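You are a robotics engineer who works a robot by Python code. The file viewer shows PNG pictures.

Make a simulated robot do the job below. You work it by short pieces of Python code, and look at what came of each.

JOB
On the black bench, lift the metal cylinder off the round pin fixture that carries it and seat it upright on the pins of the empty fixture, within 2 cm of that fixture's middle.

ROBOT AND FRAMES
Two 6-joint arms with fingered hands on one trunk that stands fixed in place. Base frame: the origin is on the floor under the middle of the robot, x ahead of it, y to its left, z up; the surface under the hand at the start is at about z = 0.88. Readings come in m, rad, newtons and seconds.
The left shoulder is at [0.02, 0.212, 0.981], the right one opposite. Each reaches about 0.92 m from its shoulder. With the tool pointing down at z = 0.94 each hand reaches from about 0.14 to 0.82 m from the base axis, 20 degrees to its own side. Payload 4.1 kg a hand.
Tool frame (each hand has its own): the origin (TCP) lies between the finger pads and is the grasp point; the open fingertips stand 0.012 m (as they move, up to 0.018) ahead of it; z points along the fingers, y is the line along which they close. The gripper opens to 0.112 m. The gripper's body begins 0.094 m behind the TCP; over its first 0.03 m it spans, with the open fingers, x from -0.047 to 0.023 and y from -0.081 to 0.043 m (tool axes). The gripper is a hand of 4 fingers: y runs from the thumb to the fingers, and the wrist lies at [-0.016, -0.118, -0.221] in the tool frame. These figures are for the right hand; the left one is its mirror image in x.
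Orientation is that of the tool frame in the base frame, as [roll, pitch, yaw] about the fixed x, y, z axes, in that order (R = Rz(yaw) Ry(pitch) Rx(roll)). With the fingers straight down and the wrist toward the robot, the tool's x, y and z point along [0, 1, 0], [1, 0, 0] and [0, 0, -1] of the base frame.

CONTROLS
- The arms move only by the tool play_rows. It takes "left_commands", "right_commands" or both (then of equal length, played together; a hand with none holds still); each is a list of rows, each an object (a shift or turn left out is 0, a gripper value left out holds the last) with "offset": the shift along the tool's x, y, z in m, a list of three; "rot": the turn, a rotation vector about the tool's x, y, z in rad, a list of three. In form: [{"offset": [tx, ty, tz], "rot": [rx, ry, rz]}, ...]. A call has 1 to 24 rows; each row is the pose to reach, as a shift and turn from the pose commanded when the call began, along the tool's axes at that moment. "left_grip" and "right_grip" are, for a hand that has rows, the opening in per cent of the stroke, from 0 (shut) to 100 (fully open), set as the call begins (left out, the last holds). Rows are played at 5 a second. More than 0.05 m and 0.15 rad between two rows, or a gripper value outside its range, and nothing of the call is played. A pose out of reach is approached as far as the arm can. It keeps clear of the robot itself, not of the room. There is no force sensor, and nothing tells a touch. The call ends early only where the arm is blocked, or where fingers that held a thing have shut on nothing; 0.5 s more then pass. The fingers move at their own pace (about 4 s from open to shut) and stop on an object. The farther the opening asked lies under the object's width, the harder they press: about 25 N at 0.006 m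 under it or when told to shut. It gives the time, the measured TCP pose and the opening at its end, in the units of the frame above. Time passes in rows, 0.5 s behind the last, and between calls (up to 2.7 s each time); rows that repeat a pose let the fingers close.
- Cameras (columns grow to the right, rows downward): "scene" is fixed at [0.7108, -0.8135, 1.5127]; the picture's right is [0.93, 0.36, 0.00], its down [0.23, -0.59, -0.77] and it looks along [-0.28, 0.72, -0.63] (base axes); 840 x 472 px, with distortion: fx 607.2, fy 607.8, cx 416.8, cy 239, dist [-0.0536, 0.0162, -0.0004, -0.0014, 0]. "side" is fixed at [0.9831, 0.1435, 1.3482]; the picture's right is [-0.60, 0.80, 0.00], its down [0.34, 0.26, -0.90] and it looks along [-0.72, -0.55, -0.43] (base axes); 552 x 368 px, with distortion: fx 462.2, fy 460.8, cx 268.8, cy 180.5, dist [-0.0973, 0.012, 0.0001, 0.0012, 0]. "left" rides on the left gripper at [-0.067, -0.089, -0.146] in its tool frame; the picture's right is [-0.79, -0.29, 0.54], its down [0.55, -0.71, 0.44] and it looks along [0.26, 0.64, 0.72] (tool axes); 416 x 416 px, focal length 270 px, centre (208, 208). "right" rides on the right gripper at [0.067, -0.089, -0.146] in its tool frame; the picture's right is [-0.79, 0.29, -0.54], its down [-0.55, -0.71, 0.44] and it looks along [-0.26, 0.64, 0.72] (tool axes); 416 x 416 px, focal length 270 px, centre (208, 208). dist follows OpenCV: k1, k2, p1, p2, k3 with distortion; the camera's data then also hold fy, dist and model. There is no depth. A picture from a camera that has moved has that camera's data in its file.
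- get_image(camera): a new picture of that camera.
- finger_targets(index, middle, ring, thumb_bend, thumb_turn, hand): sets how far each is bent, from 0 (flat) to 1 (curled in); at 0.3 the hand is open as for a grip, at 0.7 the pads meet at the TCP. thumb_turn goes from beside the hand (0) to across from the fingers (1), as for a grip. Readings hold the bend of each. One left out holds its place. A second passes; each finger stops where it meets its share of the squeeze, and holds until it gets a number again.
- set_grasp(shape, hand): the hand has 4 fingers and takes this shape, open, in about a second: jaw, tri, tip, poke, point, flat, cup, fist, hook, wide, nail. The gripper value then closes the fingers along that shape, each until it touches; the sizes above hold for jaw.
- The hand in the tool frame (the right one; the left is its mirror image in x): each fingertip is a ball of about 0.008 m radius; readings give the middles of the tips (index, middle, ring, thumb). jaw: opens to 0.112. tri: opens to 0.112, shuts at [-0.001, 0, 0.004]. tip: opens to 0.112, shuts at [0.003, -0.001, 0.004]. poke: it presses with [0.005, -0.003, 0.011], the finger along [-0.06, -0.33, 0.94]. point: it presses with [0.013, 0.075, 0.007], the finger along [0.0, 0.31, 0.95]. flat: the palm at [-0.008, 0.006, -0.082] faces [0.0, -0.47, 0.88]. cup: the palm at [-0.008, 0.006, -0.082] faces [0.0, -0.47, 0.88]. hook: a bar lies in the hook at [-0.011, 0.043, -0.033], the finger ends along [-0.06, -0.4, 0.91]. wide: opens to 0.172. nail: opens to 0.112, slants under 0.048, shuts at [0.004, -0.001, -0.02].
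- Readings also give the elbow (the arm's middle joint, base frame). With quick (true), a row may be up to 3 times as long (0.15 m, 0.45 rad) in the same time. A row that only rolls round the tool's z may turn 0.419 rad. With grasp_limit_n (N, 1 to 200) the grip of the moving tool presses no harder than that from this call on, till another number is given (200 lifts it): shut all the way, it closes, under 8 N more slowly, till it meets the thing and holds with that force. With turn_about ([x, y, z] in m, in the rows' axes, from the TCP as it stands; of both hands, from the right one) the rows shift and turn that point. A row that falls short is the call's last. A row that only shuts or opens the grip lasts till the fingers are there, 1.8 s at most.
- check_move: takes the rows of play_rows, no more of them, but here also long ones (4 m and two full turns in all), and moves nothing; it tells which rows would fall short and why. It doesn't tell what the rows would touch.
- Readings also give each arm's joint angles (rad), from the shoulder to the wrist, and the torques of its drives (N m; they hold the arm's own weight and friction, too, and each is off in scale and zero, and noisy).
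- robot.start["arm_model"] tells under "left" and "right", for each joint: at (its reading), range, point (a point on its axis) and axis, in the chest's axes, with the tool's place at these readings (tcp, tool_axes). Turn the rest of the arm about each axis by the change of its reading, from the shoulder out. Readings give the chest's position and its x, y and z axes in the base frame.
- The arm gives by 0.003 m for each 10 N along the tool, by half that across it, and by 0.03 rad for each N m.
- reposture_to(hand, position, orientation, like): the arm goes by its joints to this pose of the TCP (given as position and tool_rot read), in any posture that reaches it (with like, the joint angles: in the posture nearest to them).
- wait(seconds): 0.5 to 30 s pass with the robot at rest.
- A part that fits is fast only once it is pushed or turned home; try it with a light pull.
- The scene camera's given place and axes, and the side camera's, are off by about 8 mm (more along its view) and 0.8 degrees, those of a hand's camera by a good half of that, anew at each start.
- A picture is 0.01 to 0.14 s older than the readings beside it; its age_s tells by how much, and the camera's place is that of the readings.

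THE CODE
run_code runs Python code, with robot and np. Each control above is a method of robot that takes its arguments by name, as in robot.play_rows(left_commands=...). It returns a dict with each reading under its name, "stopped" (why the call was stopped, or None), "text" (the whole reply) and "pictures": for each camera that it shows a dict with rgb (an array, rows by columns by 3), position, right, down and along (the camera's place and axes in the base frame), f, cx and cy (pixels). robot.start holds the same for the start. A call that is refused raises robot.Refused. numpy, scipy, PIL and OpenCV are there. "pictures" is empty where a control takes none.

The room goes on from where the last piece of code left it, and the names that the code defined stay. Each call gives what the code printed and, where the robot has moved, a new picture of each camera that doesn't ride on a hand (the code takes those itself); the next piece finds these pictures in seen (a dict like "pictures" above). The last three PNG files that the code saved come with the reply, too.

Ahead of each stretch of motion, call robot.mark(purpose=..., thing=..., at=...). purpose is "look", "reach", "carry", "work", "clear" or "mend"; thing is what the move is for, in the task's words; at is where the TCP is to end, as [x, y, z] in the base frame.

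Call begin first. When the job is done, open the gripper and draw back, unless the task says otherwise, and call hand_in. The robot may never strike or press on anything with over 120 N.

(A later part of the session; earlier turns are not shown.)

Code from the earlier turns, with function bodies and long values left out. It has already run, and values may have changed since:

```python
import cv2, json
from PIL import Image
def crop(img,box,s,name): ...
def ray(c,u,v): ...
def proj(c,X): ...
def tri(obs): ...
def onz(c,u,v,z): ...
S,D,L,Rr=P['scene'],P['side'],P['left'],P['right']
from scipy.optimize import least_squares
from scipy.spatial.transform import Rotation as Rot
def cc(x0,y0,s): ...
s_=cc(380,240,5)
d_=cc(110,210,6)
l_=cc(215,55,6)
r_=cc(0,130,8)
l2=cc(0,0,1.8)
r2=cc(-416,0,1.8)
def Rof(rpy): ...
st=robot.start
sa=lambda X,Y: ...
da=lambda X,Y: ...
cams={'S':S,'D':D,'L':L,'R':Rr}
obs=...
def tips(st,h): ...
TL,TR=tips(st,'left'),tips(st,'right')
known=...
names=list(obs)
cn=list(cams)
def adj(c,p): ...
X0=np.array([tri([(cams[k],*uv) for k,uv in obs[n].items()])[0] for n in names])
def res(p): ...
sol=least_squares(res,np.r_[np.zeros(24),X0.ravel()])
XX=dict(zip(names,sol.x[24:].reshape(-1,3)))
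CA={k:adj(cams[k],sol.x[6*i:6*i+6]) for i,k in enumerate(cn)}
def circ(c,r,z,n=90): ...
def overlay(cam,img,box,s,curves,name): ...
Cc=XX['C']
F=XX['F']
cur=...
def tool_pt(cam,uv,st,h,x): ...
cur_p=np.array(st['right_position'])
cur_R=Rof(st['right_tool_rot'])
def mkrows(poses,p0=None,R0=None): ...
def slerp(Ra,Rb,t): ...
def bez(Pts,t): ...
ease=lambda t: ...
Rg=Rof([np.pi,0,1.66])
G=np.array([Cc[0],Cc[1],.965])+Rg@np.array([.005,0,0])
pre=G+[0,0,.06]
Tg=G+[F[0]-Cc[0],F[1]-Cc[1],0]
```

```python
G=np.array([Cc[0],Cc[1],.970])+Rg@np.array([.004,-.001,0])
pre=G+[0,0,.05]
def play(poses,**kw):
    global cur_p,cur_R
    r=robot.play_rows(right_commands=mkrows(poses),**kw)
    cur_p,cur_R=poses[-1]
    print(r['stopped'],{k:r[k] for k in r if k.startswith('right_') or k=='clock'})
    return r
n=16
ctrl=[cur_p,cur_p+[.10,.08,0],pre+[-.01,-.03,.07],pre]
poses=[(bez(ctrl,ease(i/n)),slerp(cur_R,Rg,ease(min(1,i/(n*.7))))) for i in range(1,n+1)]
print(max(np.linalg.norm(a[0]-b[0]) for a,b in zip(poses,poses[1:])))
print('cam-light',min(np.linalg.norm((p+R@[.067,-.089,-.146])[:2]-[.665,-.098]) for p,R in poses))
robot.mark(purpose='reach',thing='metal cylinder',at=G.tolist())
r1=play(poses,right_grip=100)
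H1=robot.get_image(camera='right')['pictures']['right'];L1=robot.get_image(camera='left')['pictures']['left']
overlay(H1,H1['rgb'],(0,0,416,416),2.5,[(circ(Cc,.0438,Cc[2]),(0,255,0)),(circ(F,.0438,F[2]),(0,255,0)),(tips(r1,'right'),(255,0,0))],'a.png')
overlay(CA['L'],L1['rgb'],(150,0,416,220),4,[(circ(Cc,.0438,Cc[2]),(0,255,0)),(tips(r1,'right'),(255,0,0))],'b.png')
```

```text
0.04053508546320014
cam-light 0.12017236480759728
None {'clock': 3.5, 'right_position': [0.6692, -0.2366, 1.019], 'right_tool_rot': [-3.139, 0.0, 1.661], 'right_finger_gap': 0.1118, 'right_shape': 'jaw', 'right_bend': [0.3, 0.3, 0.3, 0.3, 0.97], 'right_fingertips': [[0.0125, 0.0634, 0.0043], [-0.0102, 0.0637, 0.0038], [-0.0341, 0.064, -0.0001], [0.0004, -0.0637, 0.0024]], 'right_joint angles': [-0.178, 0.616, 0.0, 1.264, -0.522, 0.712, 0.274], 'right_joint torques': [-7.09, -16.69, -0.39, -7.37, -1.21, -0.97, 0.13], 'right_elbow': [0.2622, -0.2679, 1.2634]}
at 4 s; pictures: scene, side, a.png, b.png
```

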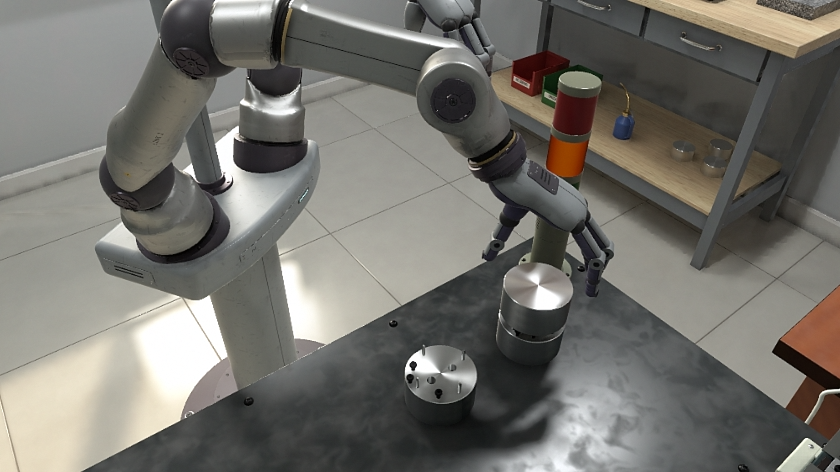

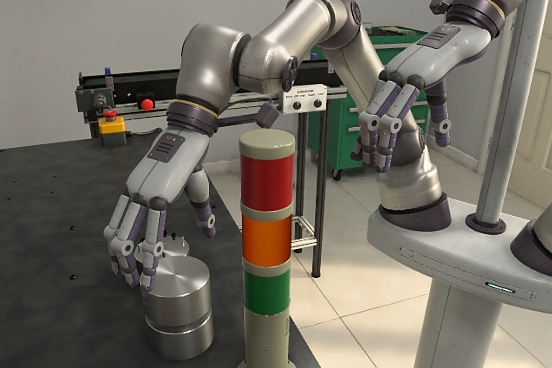

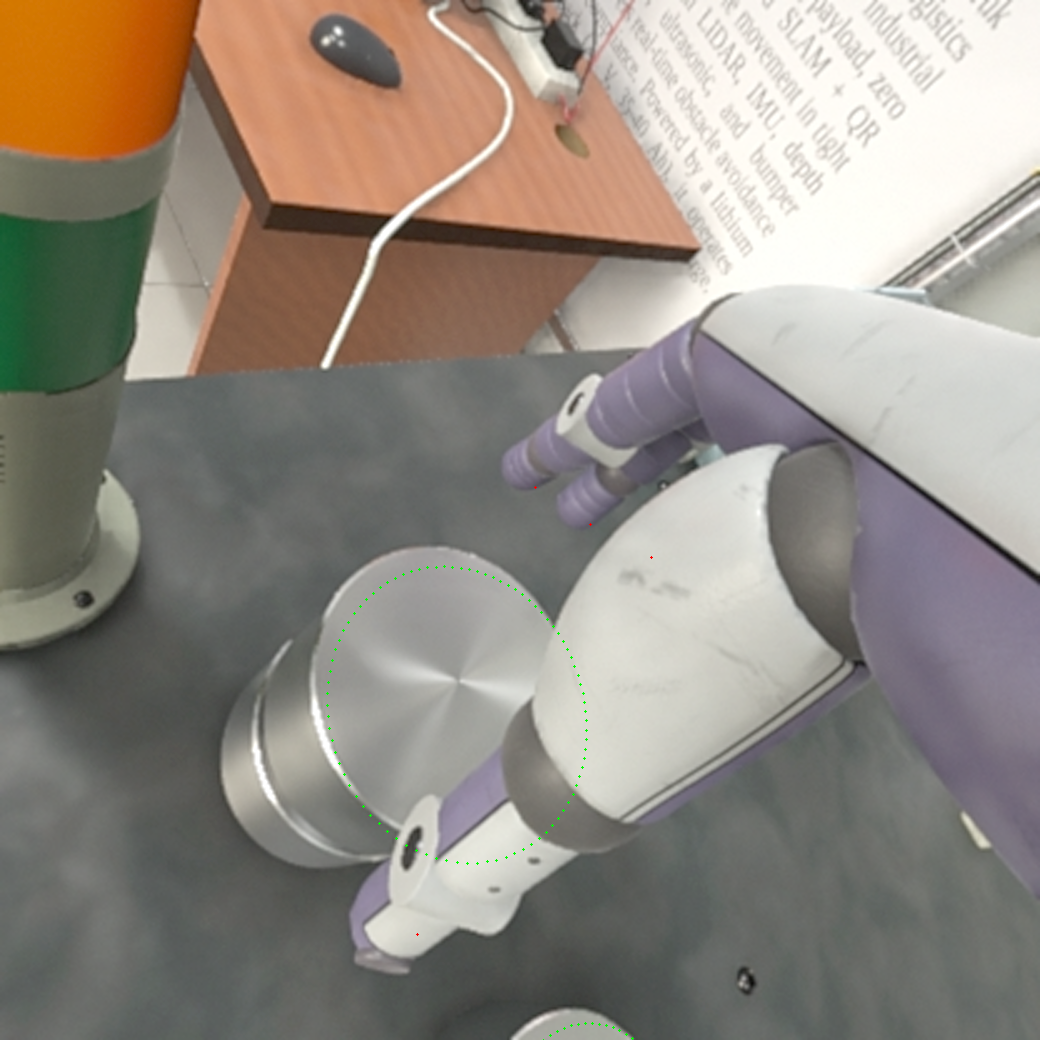

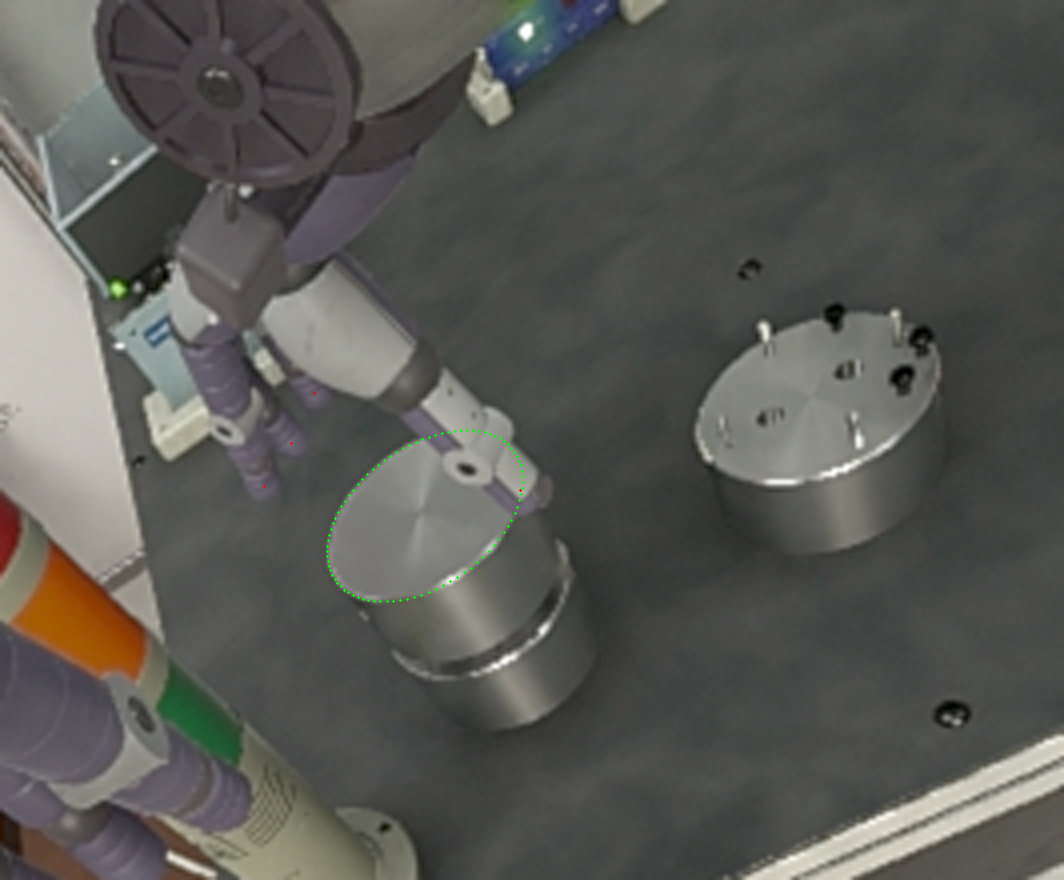

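```python
R0=Rof(st['right_tool_rot']);pR=sol.x[18:24]
def fixH(c,r):
    R=Rof(r['right_tool_rot'])@R0.T
    return adj(c,np.r_[R@pR[:3],R@pR[3:]])
H1a=fixH(H1,r1);h_=cc(0,0,2.5)
print(onz(H1a,*h_(458,681),Cc[2]),Cc)
print(tri([(H1a,*h_(458,681)),(CA['S'],*s_(793,228)),(CA['D'],*d_(388,388))]))
def blob(T): return np.vstack([t+.0007*np.random.randn(20,3) for t in T])
cv=[(circ(Cc,.0438,Cc[2]),(0,255,0)),(blob(tips(r1,'right')),(255,0,0))]
overlay(H1a,H1['rgb'],(60,130,320,400),4,cv,'a.png')
overlay(CA['S'],seen['scene']['rgb'],(465,190,630,375),6,cv,'b.png')
overlay(CA['D'],seen['side']['rgb'],(95,170,240,368),5,cv,'c.png')
```

```text
[ 0.672  -0.2405  0.9865] [ 0.671  -0.2404  0.9865]
(array([ 0.6714, -0.2403,  0.9869]), [0.0004, 0.0003, 0.0003])
at 4 s; pictures: a.png, b.png, c.png
```

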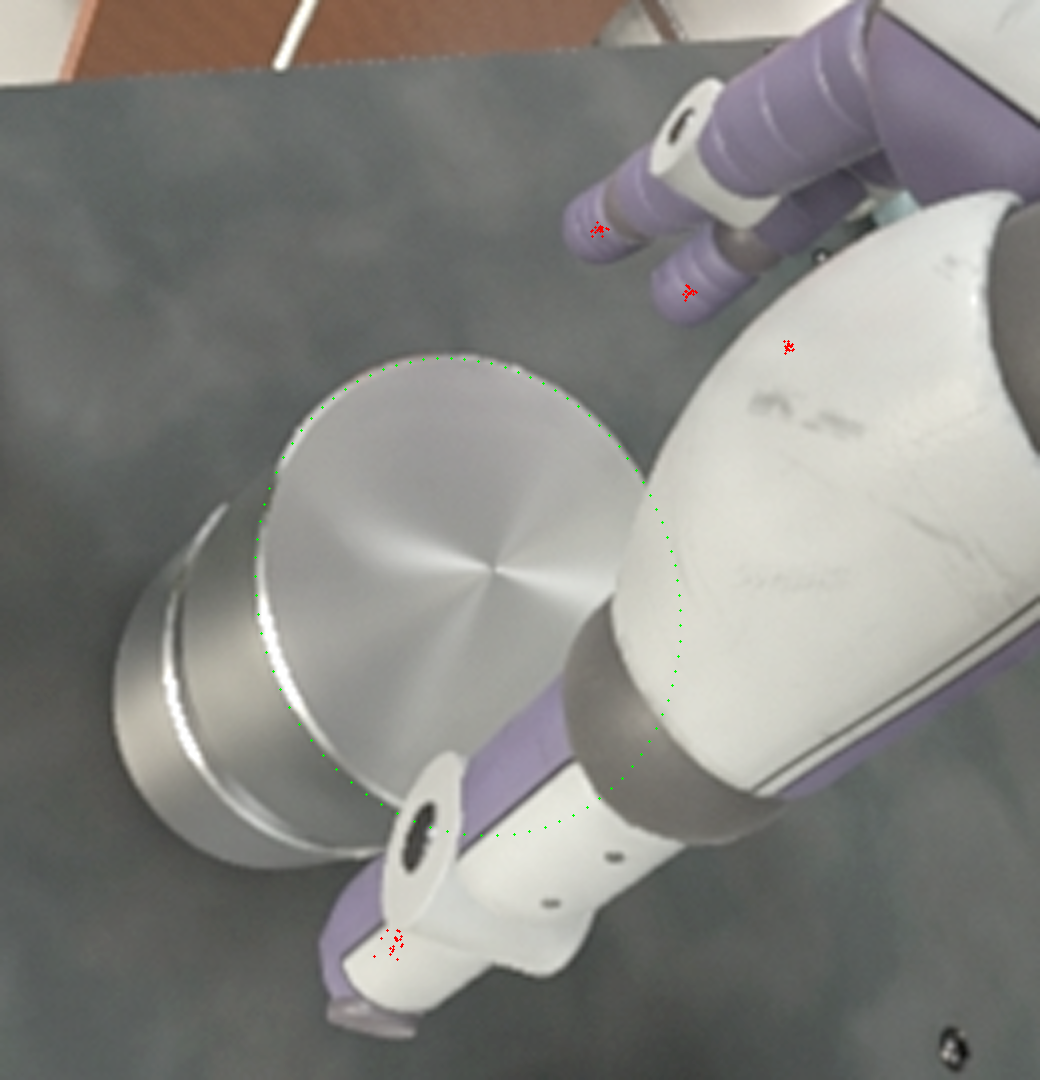

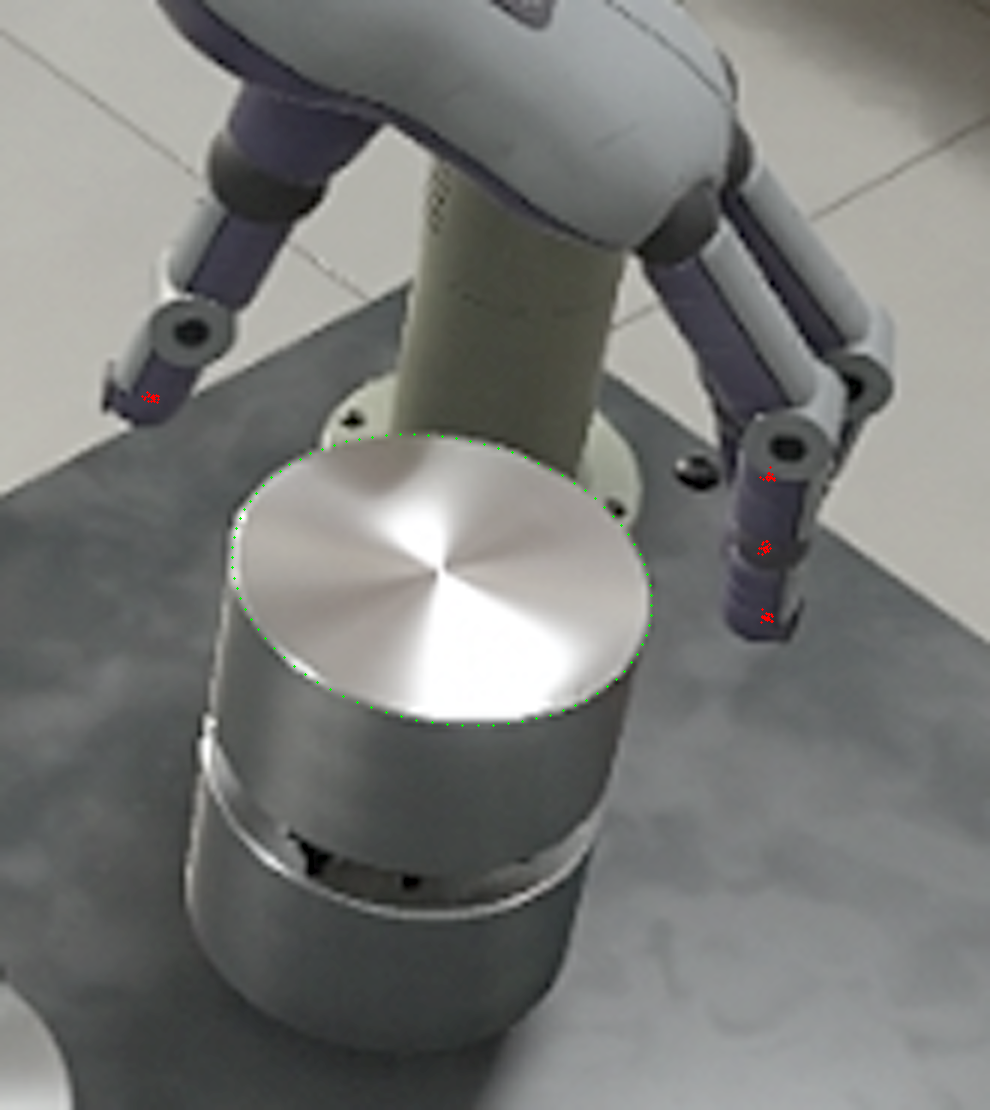

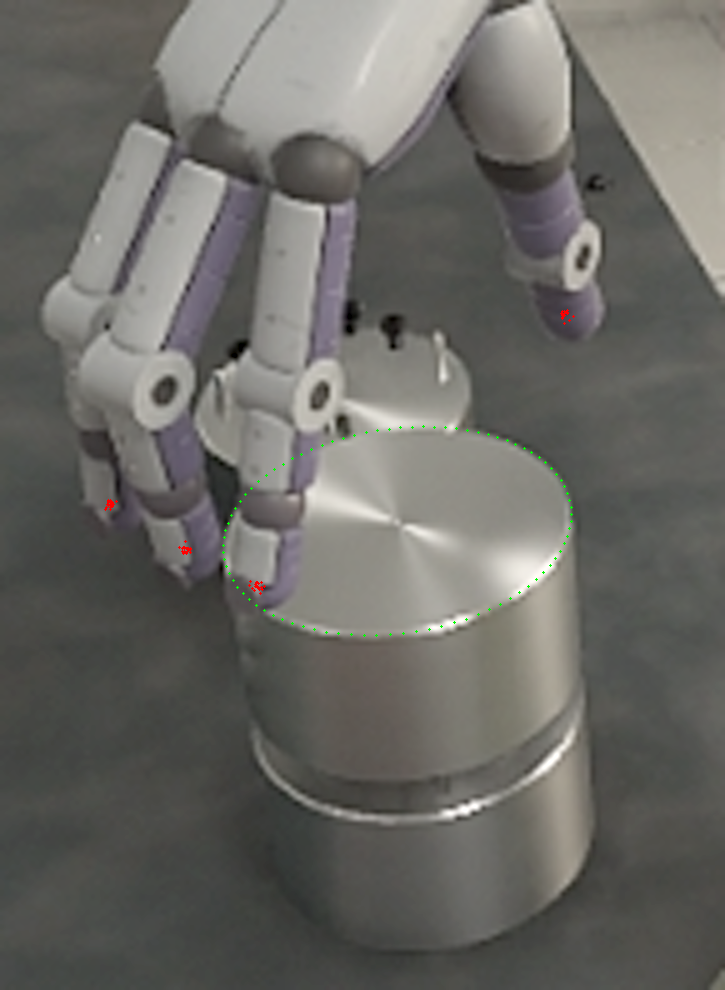

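```python
G=G+[.0005,0,0]
p0=cur_p.copy();n=6
robot.mark(purpose='reach',thing='metal cylinder',at=G.tolist())
r2_=play([(p0+(G-p0)*ease(i/n),Rg) for i in range(1,n+1)])
if r2_['stopped'] is None and np.linalg.norm(np.array(r2_['right_position'])-G)<.003:
    r3=play([(G,Rg)],right_grip=0)
    print(r3['text'])
def views(r,cv):
    H=robot.get_image(camera='right')['pictures']['right'];s=robot.get_image(camera='scene')['pictures']['scene'];d=robot.get_image(camera='side')['pictures']['side'];l=robot.get_image(camera='left')['pictures']['left']
    overlay(fixH(H,r),H['rgb'],(60,120,356,416),2.5,cv,'t1.png');overlay(CA['L'],l['rgb'],(205,15,416,200),4,cv,'t2.png')
    Image.fromarray(np.hstack([np.array(Image.open('t1.png')),np.array(Image.open('t2.png'))])).save('a.png')
    overlay(CA['S'],s['rgb'],(375,200,615,435),5,cv,'b.png')
    overlay(CA['D'],d['rgb'],(95,140,240,368),5,cv,'c.png')
    return fixH(H,r),s,d,l
V3=views(r3,[(circ(Cc,.0438,Cc[2]),(0,255,0))])
```

```text
None {'clock': 5.2, 'right_position': [0.6708, -0.235, 0.9674], 'right_tool_rot': [-3.139, 0.0, 1.661], 'right_finger_gap': 0.1118, 'right_shape': 'jaw', 'right_bend': [0.3, 0.3, 0.3, 0.3, 0.97], 'right_fingertips': [[0.0125, 0.0634, 0.0043], [-0.0102, 0.0637, 0.0038], [-0.0341, 0.064, -0.0001], [0.0004, -0.0637, 0.0024]], 'right_joint angles': [-0.141, 0.634, 0.0, 1.417, -0.623, 0.55, 0.382], 'right_joint torques': [-7.11, -16.74, -0.3, -7.33, -1.2, -0.95, 0.17], 'right_elbow': [0.2662, -0.2752, 1.2539]}
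Traceback (most recent call last):
  File "code9", line 16, in <module>
    V3=views(r3,[(circ(Cc,.0438,Cc[2]),(0,255,0))])
             ^^
NameError: name 'r3' is not defined
at 5 s; pictures: scene, side
```

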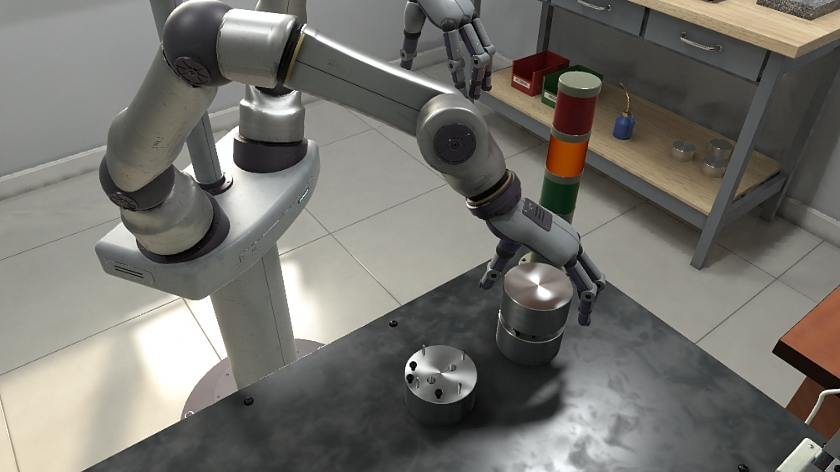

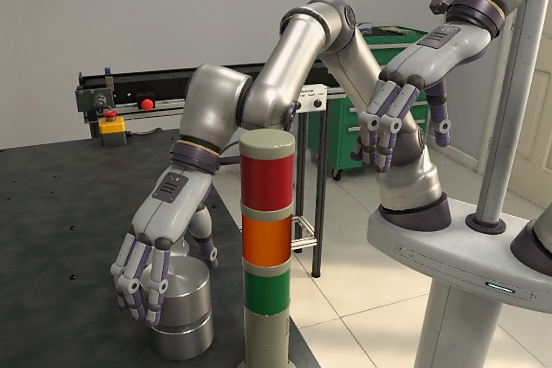

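```python
r3=play([(G,Rg)],right_grip=0)
print(r3['text'])
V3=views(r3,[(circ(Cc,.0438,Cc[2]),(0,255,0))])
```

```text
None {'clock': 6.9, 'right_position': [0.6688, -0.2337, 0.9681], 'right_tool_rot': [-3.135, -0.001, 1.661], 'right_finger_gap': 0.081, 'right_shape': 'jaw', 'right_bend': [0.4, 0.39, 0.43, 0.44, 0.99], 'right_fingertips': [[0.011, 0.0493, 0.0048], [-0.0115, 0.0526, 0.0037], [-0.0326, 0.0462, 0.0002], [-0.0002, -0.0457, 0.0039]], 'right_joint angles': [-0.141, 0.634, 0.0, 1.415, -0.621, 0.553, 0.38], 'right_joint torques': [-7.27, -16.39, -0.35, -8.48, -1.27, -1.14, 0.07], 'right_elbow': [0.2672, -0.2739, 1.2545]}
clock: 6.9
left_position: [0.4622, -0.0411, 1.143]
left_tool_rot: [3.14, 0.0, 1.117]
left_finger_gap: 0.1116
left_shape: jaw
left_bend: [0.3, 0.3, 0.3, 0.3, 0.97]
left_fingertips: [[-0.0117, 0.062, 0.0048], [0.0112, 0.064, 0.0045], [0.0343, 0.0644, -0.0003], [0.0008, -0.0638, 0.0017]]
left_joint angles: [-0.845, 0.372, 0.0, 1.569, -0.571, 0.899, 0.581]
left_joint torques: [-3.42, -11.22, 0.02, -7.18, -1.17, -0.75, -0.1]
left_elbow: [0.1358, 0.2075, 1.3372]
right_position: [0.6688, -0.2337, 0.9681]
right_tool_rot: [-3.135, -0.001, 1.661]
right_finger_gap: 0.081
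right_shape: jaw
right_bend: [0.4, 0.39, 0.43, 0.44, 0.99]
right_fingertips: [[0.011, 0.0493, 0.0048], [-0.0115, 0.0526, 0.0037], [-0.0326, 0.0462, 0.0002], [-0.0002, -0.0457, 0.0039]]
right_joint angles: [-0.141, 0.634, 0.0, 1.415, -0.621, 0.553, 0.38]
right_joint torques: [-7.27, -16.39, -0.35, -8.48, -1.27, -1.14, 0.07]
right_elbow: [0.2672, -0.2739, 1.2545]
right joints allow a turn about the tool's z of: [1.047, 0.0]
chest position: [-0.0008, 0.0001, 0.9804]
chest axes: [[1.0, 0.0, 0.0], [0.0, 1.0, 0.0], [0.0, 0.0, 1.0]]
at 7 s; pictures: scene, side, a.png, b.png, c.png
```

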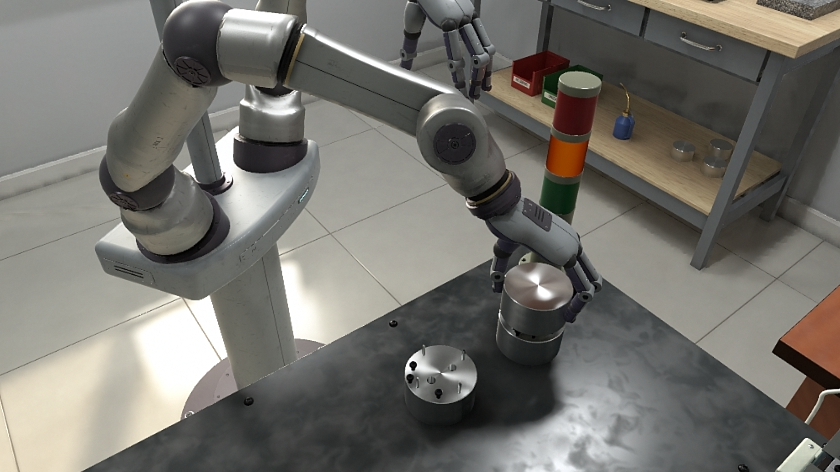

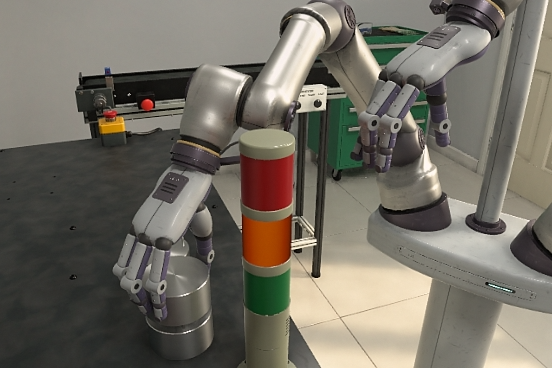

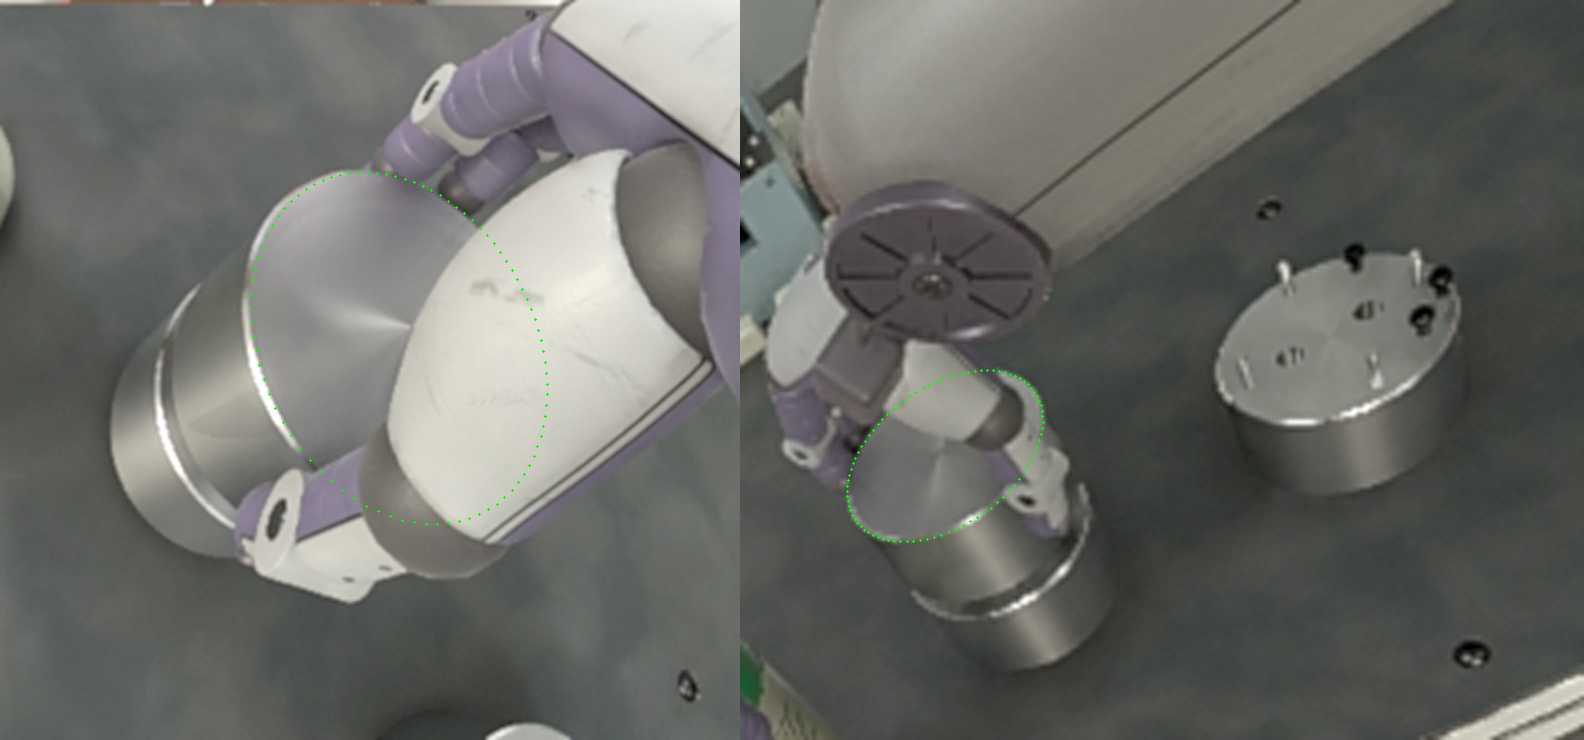

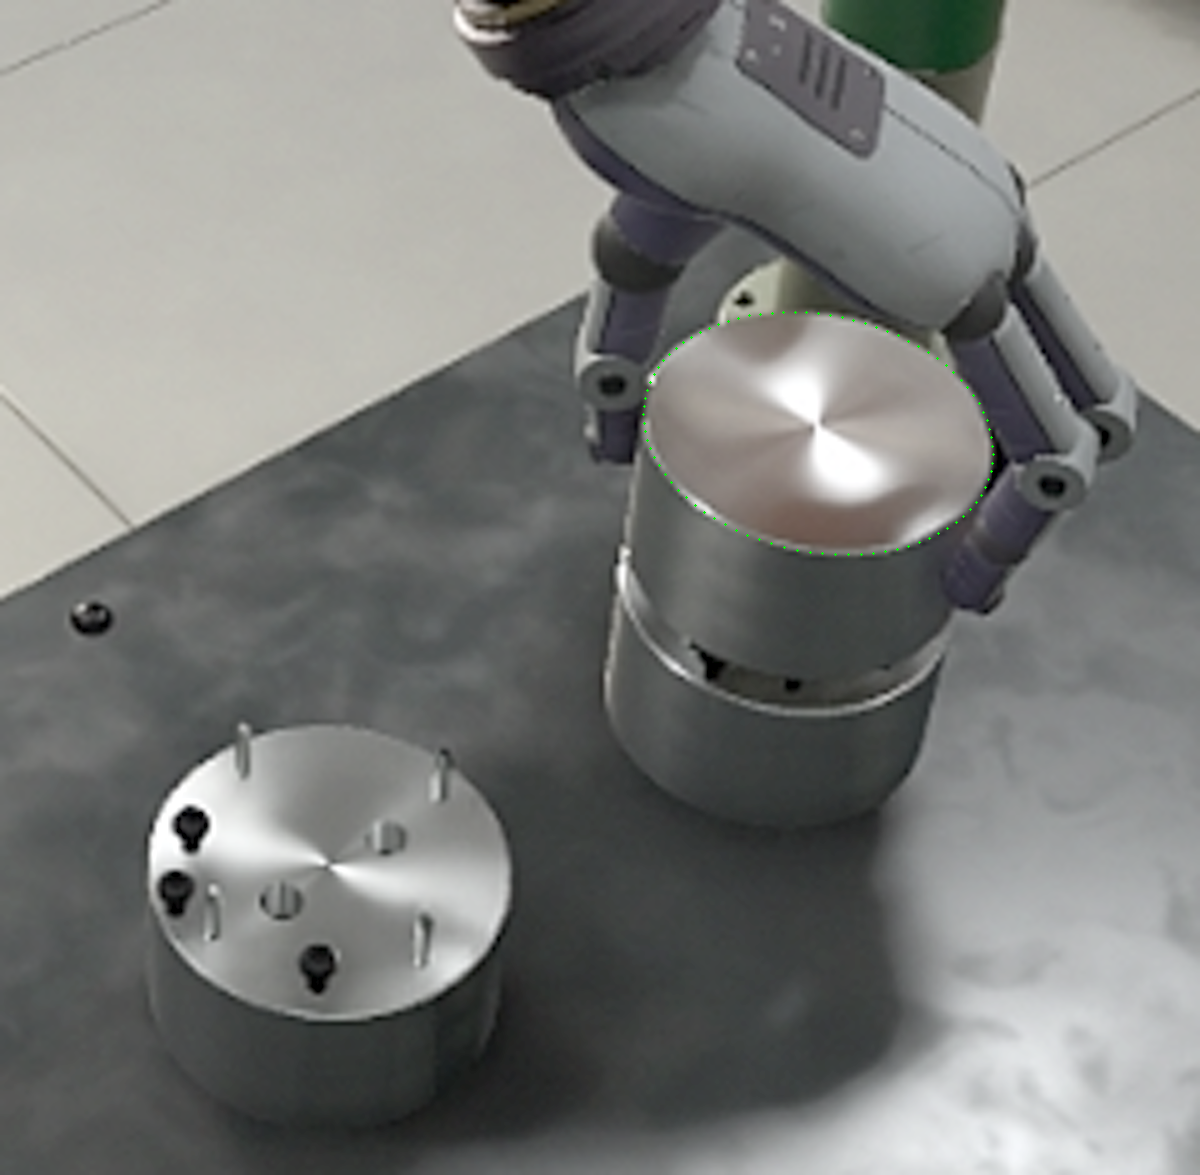

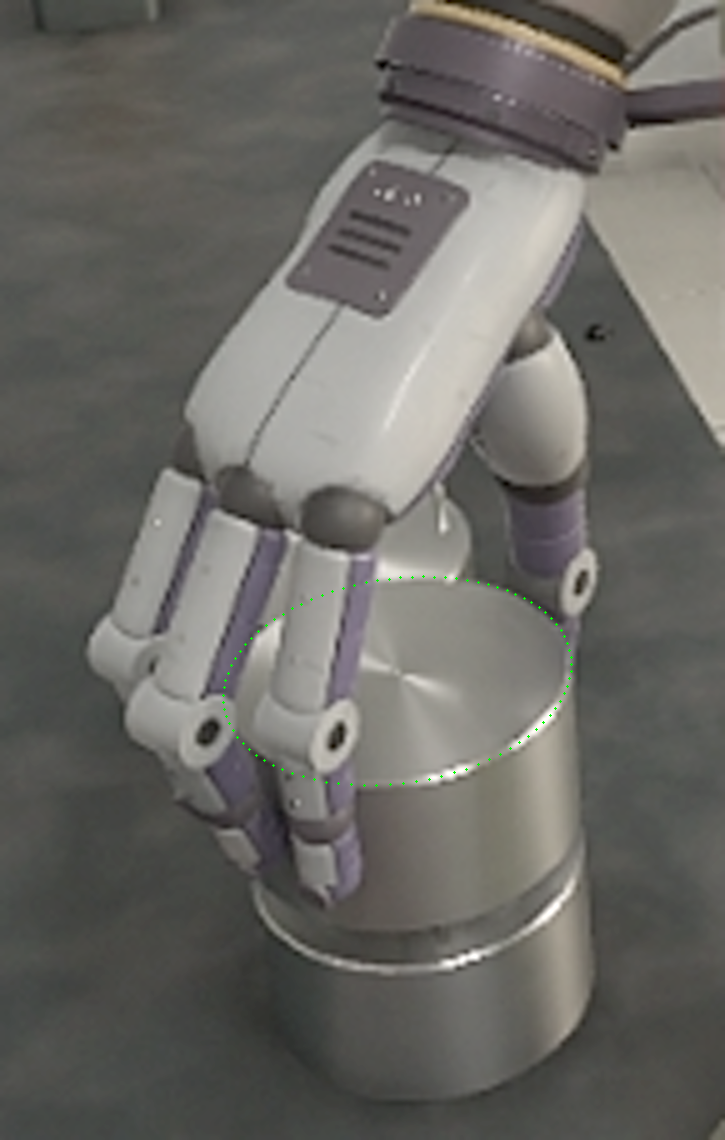

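```python
Tg=G+[F[0]-Cc[0],F[1]-Cc[1],0]
robot.mark(purpose='carry',thing='metal cylinder',at=Tg.tolist())
p0=cur_p.copy();n=6
r4=play([(p0+np.array([0,0,.04])*ease(i/n),Rg) for i in range(1,n+1)])
def held(r):
    R3=Rof(r3['right_tool_rot']);R=Rof(r['right_tool_rot'])
    f=lambda X:(np.atleast_2d(X)-r3['right_position'])@R3@R.T+r['right_position']
    return f
f=held(r4);print(f(Cc))
V4=views(r4,[(f(circ(Cc,.0438,Cc[2])),(0,255,0)),(f(circ(Cc,.0438,.941)),(255,0,0))])
```

```text
None {'clock': 8.4, 'right_position': [0.6692, -0.2363, 1.0095], 'right_tool_rot': [-3.141, -0.001, 1.661], 'right_finger_gap': 0.0805, 'right_shape': 'jaw', 'right_bend': [0.4, 0.39, 0.44, 0.44, 0.99], 'right_fingertips': [[0.011, 0.0493, 0.0048], [-0.0115, 0.0526, 0.0037], [-0.0327, 0.0452, -0.001], [-0.0002, -0.0457, 0.0039]], 'right_joint angles': [-0.171, 0.618, 0.0, 1.295, -0.536, 0.679, 0.29], 'right_joint torques': [-9.3, -20.29, -0.17, -10.94, -1.63, -1.7, 0.13], 'right_elbow': [0.262, -0.2681, 1.2588]}
[[ 0.6713 -0.243   1.0279]]
at 8 s; pictures: scene, side, a.png, b.png, c.png
```

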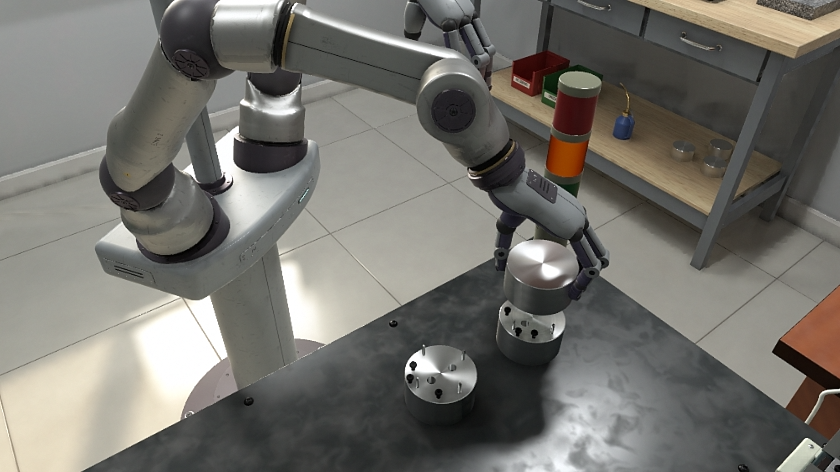

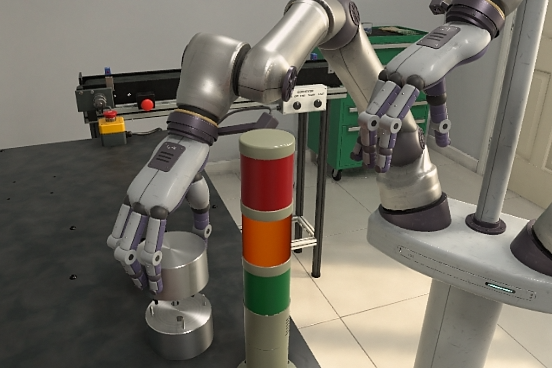

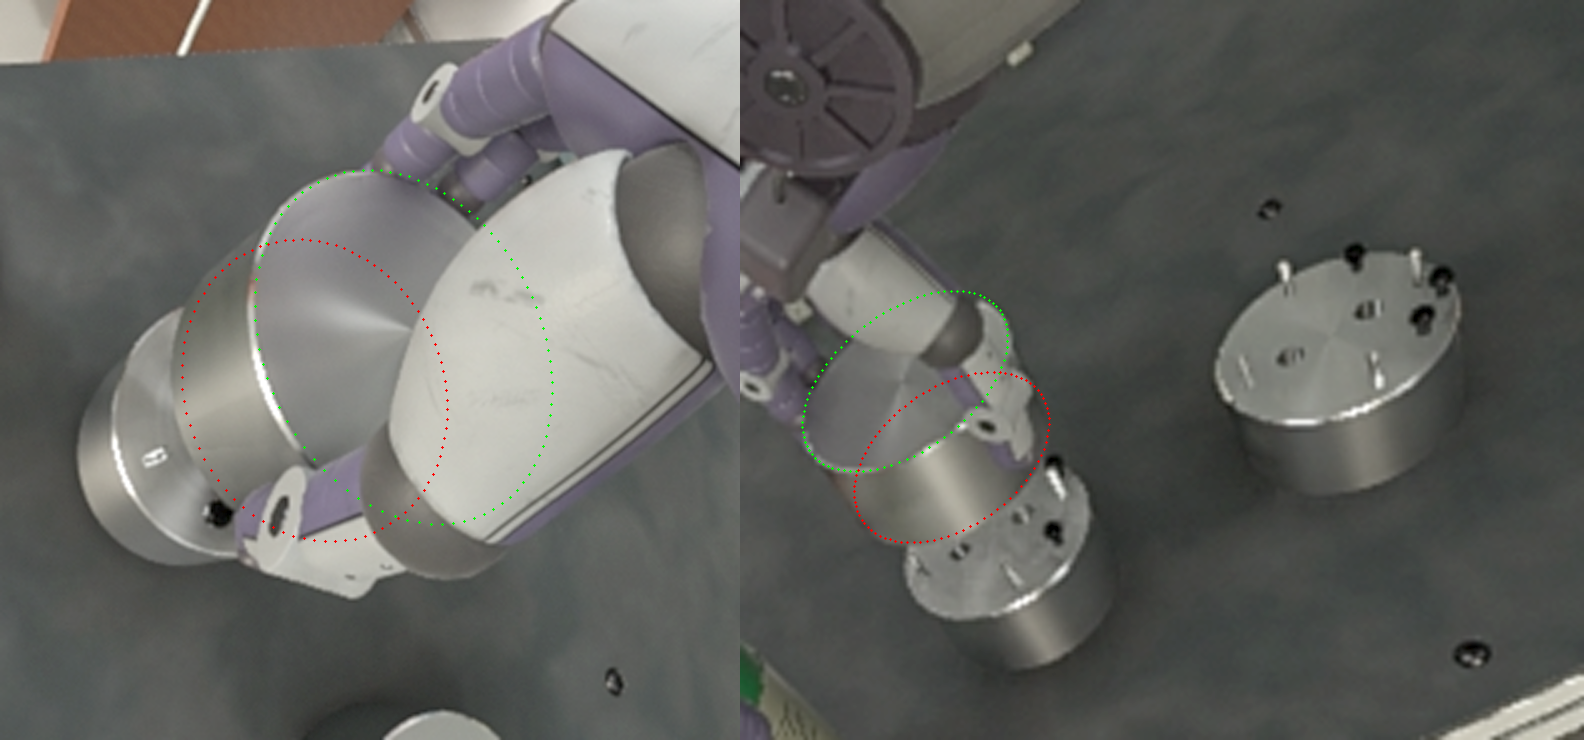

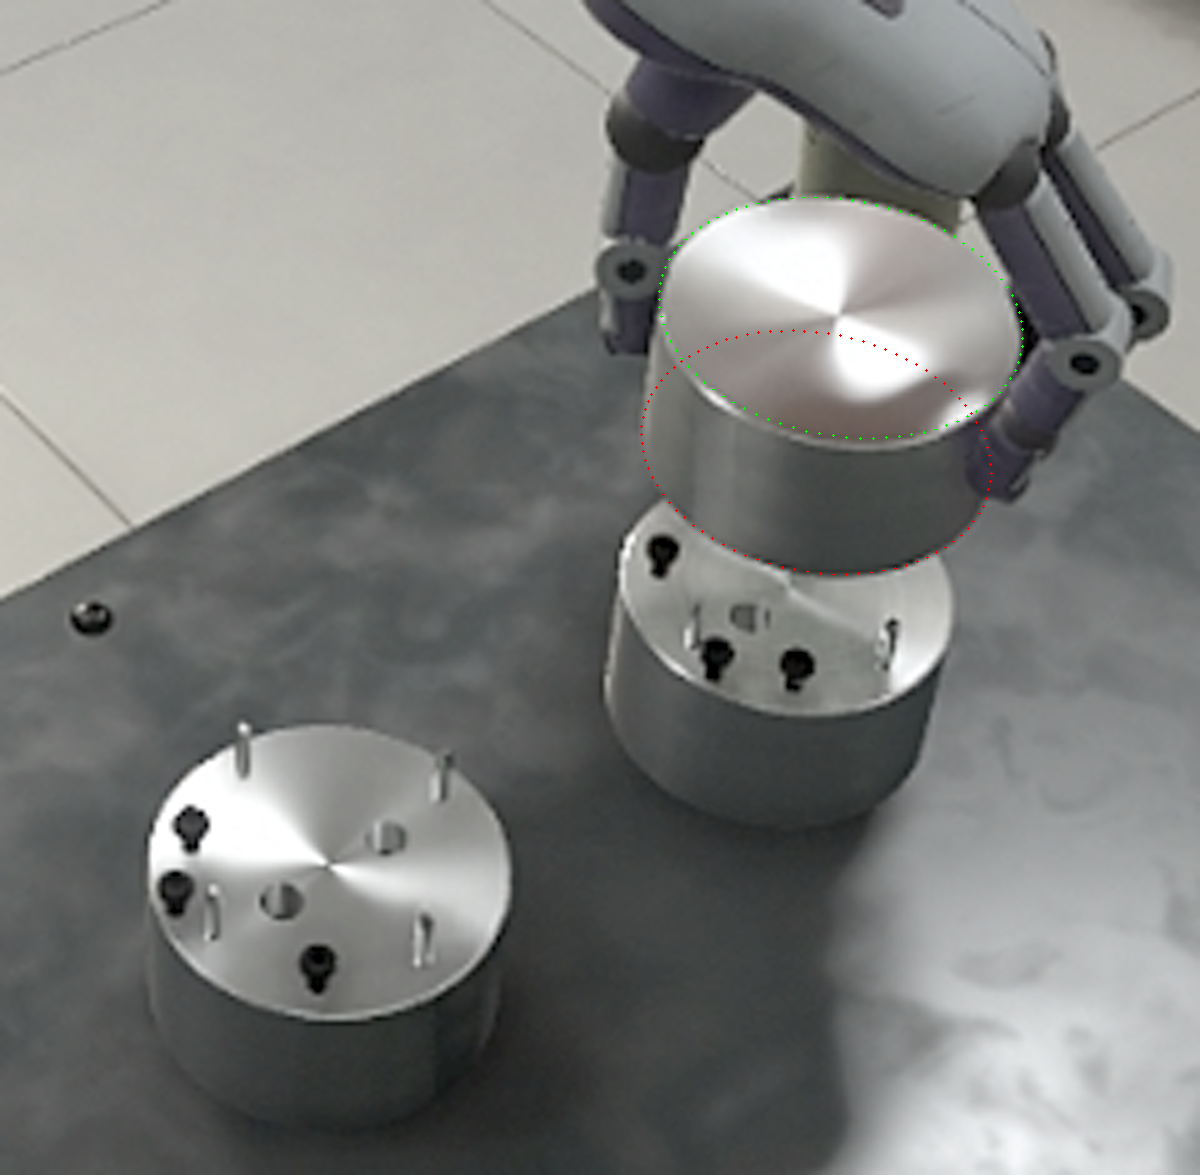

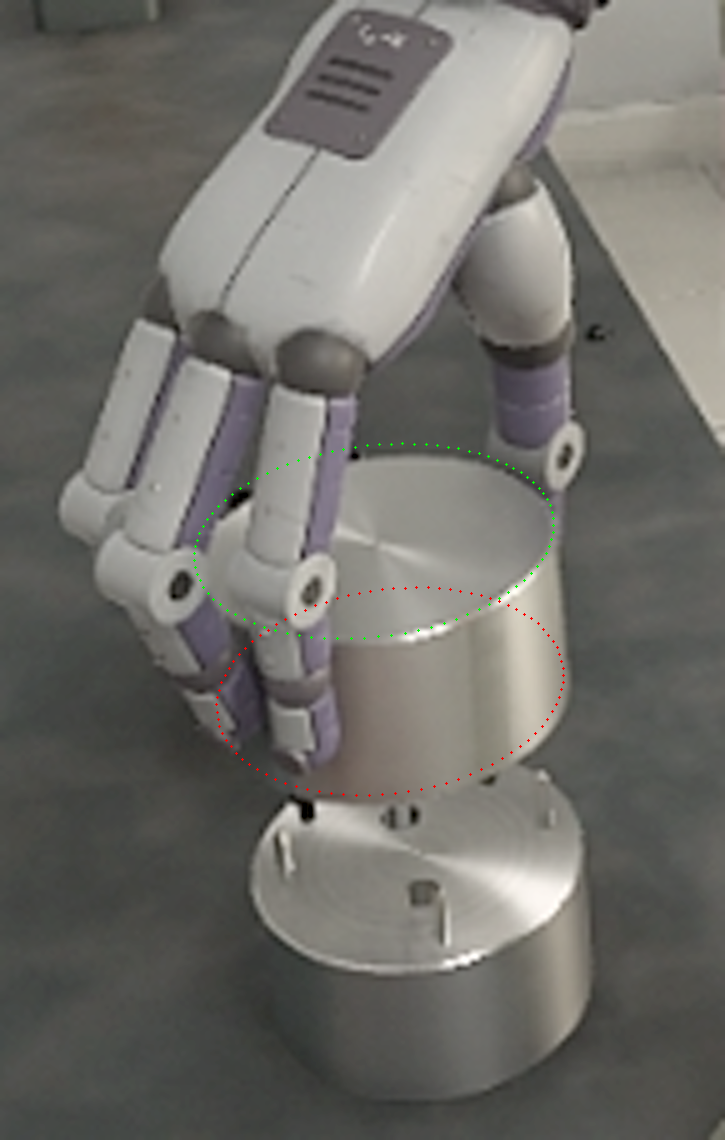

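```python
p0=cur_p.copy();n=14
end=Tg+[0,.0005,.012]
ctrl=[p0,p0+(end-p0)*[.4,.4,0]+[0,0,.005],end+[0,0,.04],end]
r5=play([(bez(ctrl,ease(i/n)),Rg) for i in range(1,n+1)])
f=held(r5);print(f(Cc),F)
V5=views(r5,[(circ(F,.0438,Cc[2]+.012),(0,255,0)),(circ(F,.0438,.941+.012),(255,0,0)),(circ(F,.0438,.928),(255,255,0))])
```

```text
None {'clock': 11.7, 'right_position': [0.5855, -0.3657, 0.9813], 'right_tool_rot': [-3.139, -0.001, 1.661], 'right_finger_gap': 0.0805, 'right_shape': 'jaw', 'right_bend': [0.4, 0.39, 0.44, 0.44, 0.99], 'right_fingertips': [[0.011, 0.0493, 0.0048], [-0.0115, 0.0526, 0.0037], [-0.0327, 0.0452, -0.001], [-0.0002, -0.0457, 0.0039]], 'right_joint angles': [0.077, 0.387, 0.0, 1.599, -0.368, 0.511, -0.021], 'right_joint torques': [-7.32, -17.88, -0.21, -10.25, -1.3, -1.89, 0.2], 'right_elbow': [0.1947, -0.338, 1.2877]}
[[ 0.5877 -0.3724  0.9997]] [ 0.5866 -0.3697  0.9287]
at 12 s; pictures: scene, side, a.png, b.png, c.png
```

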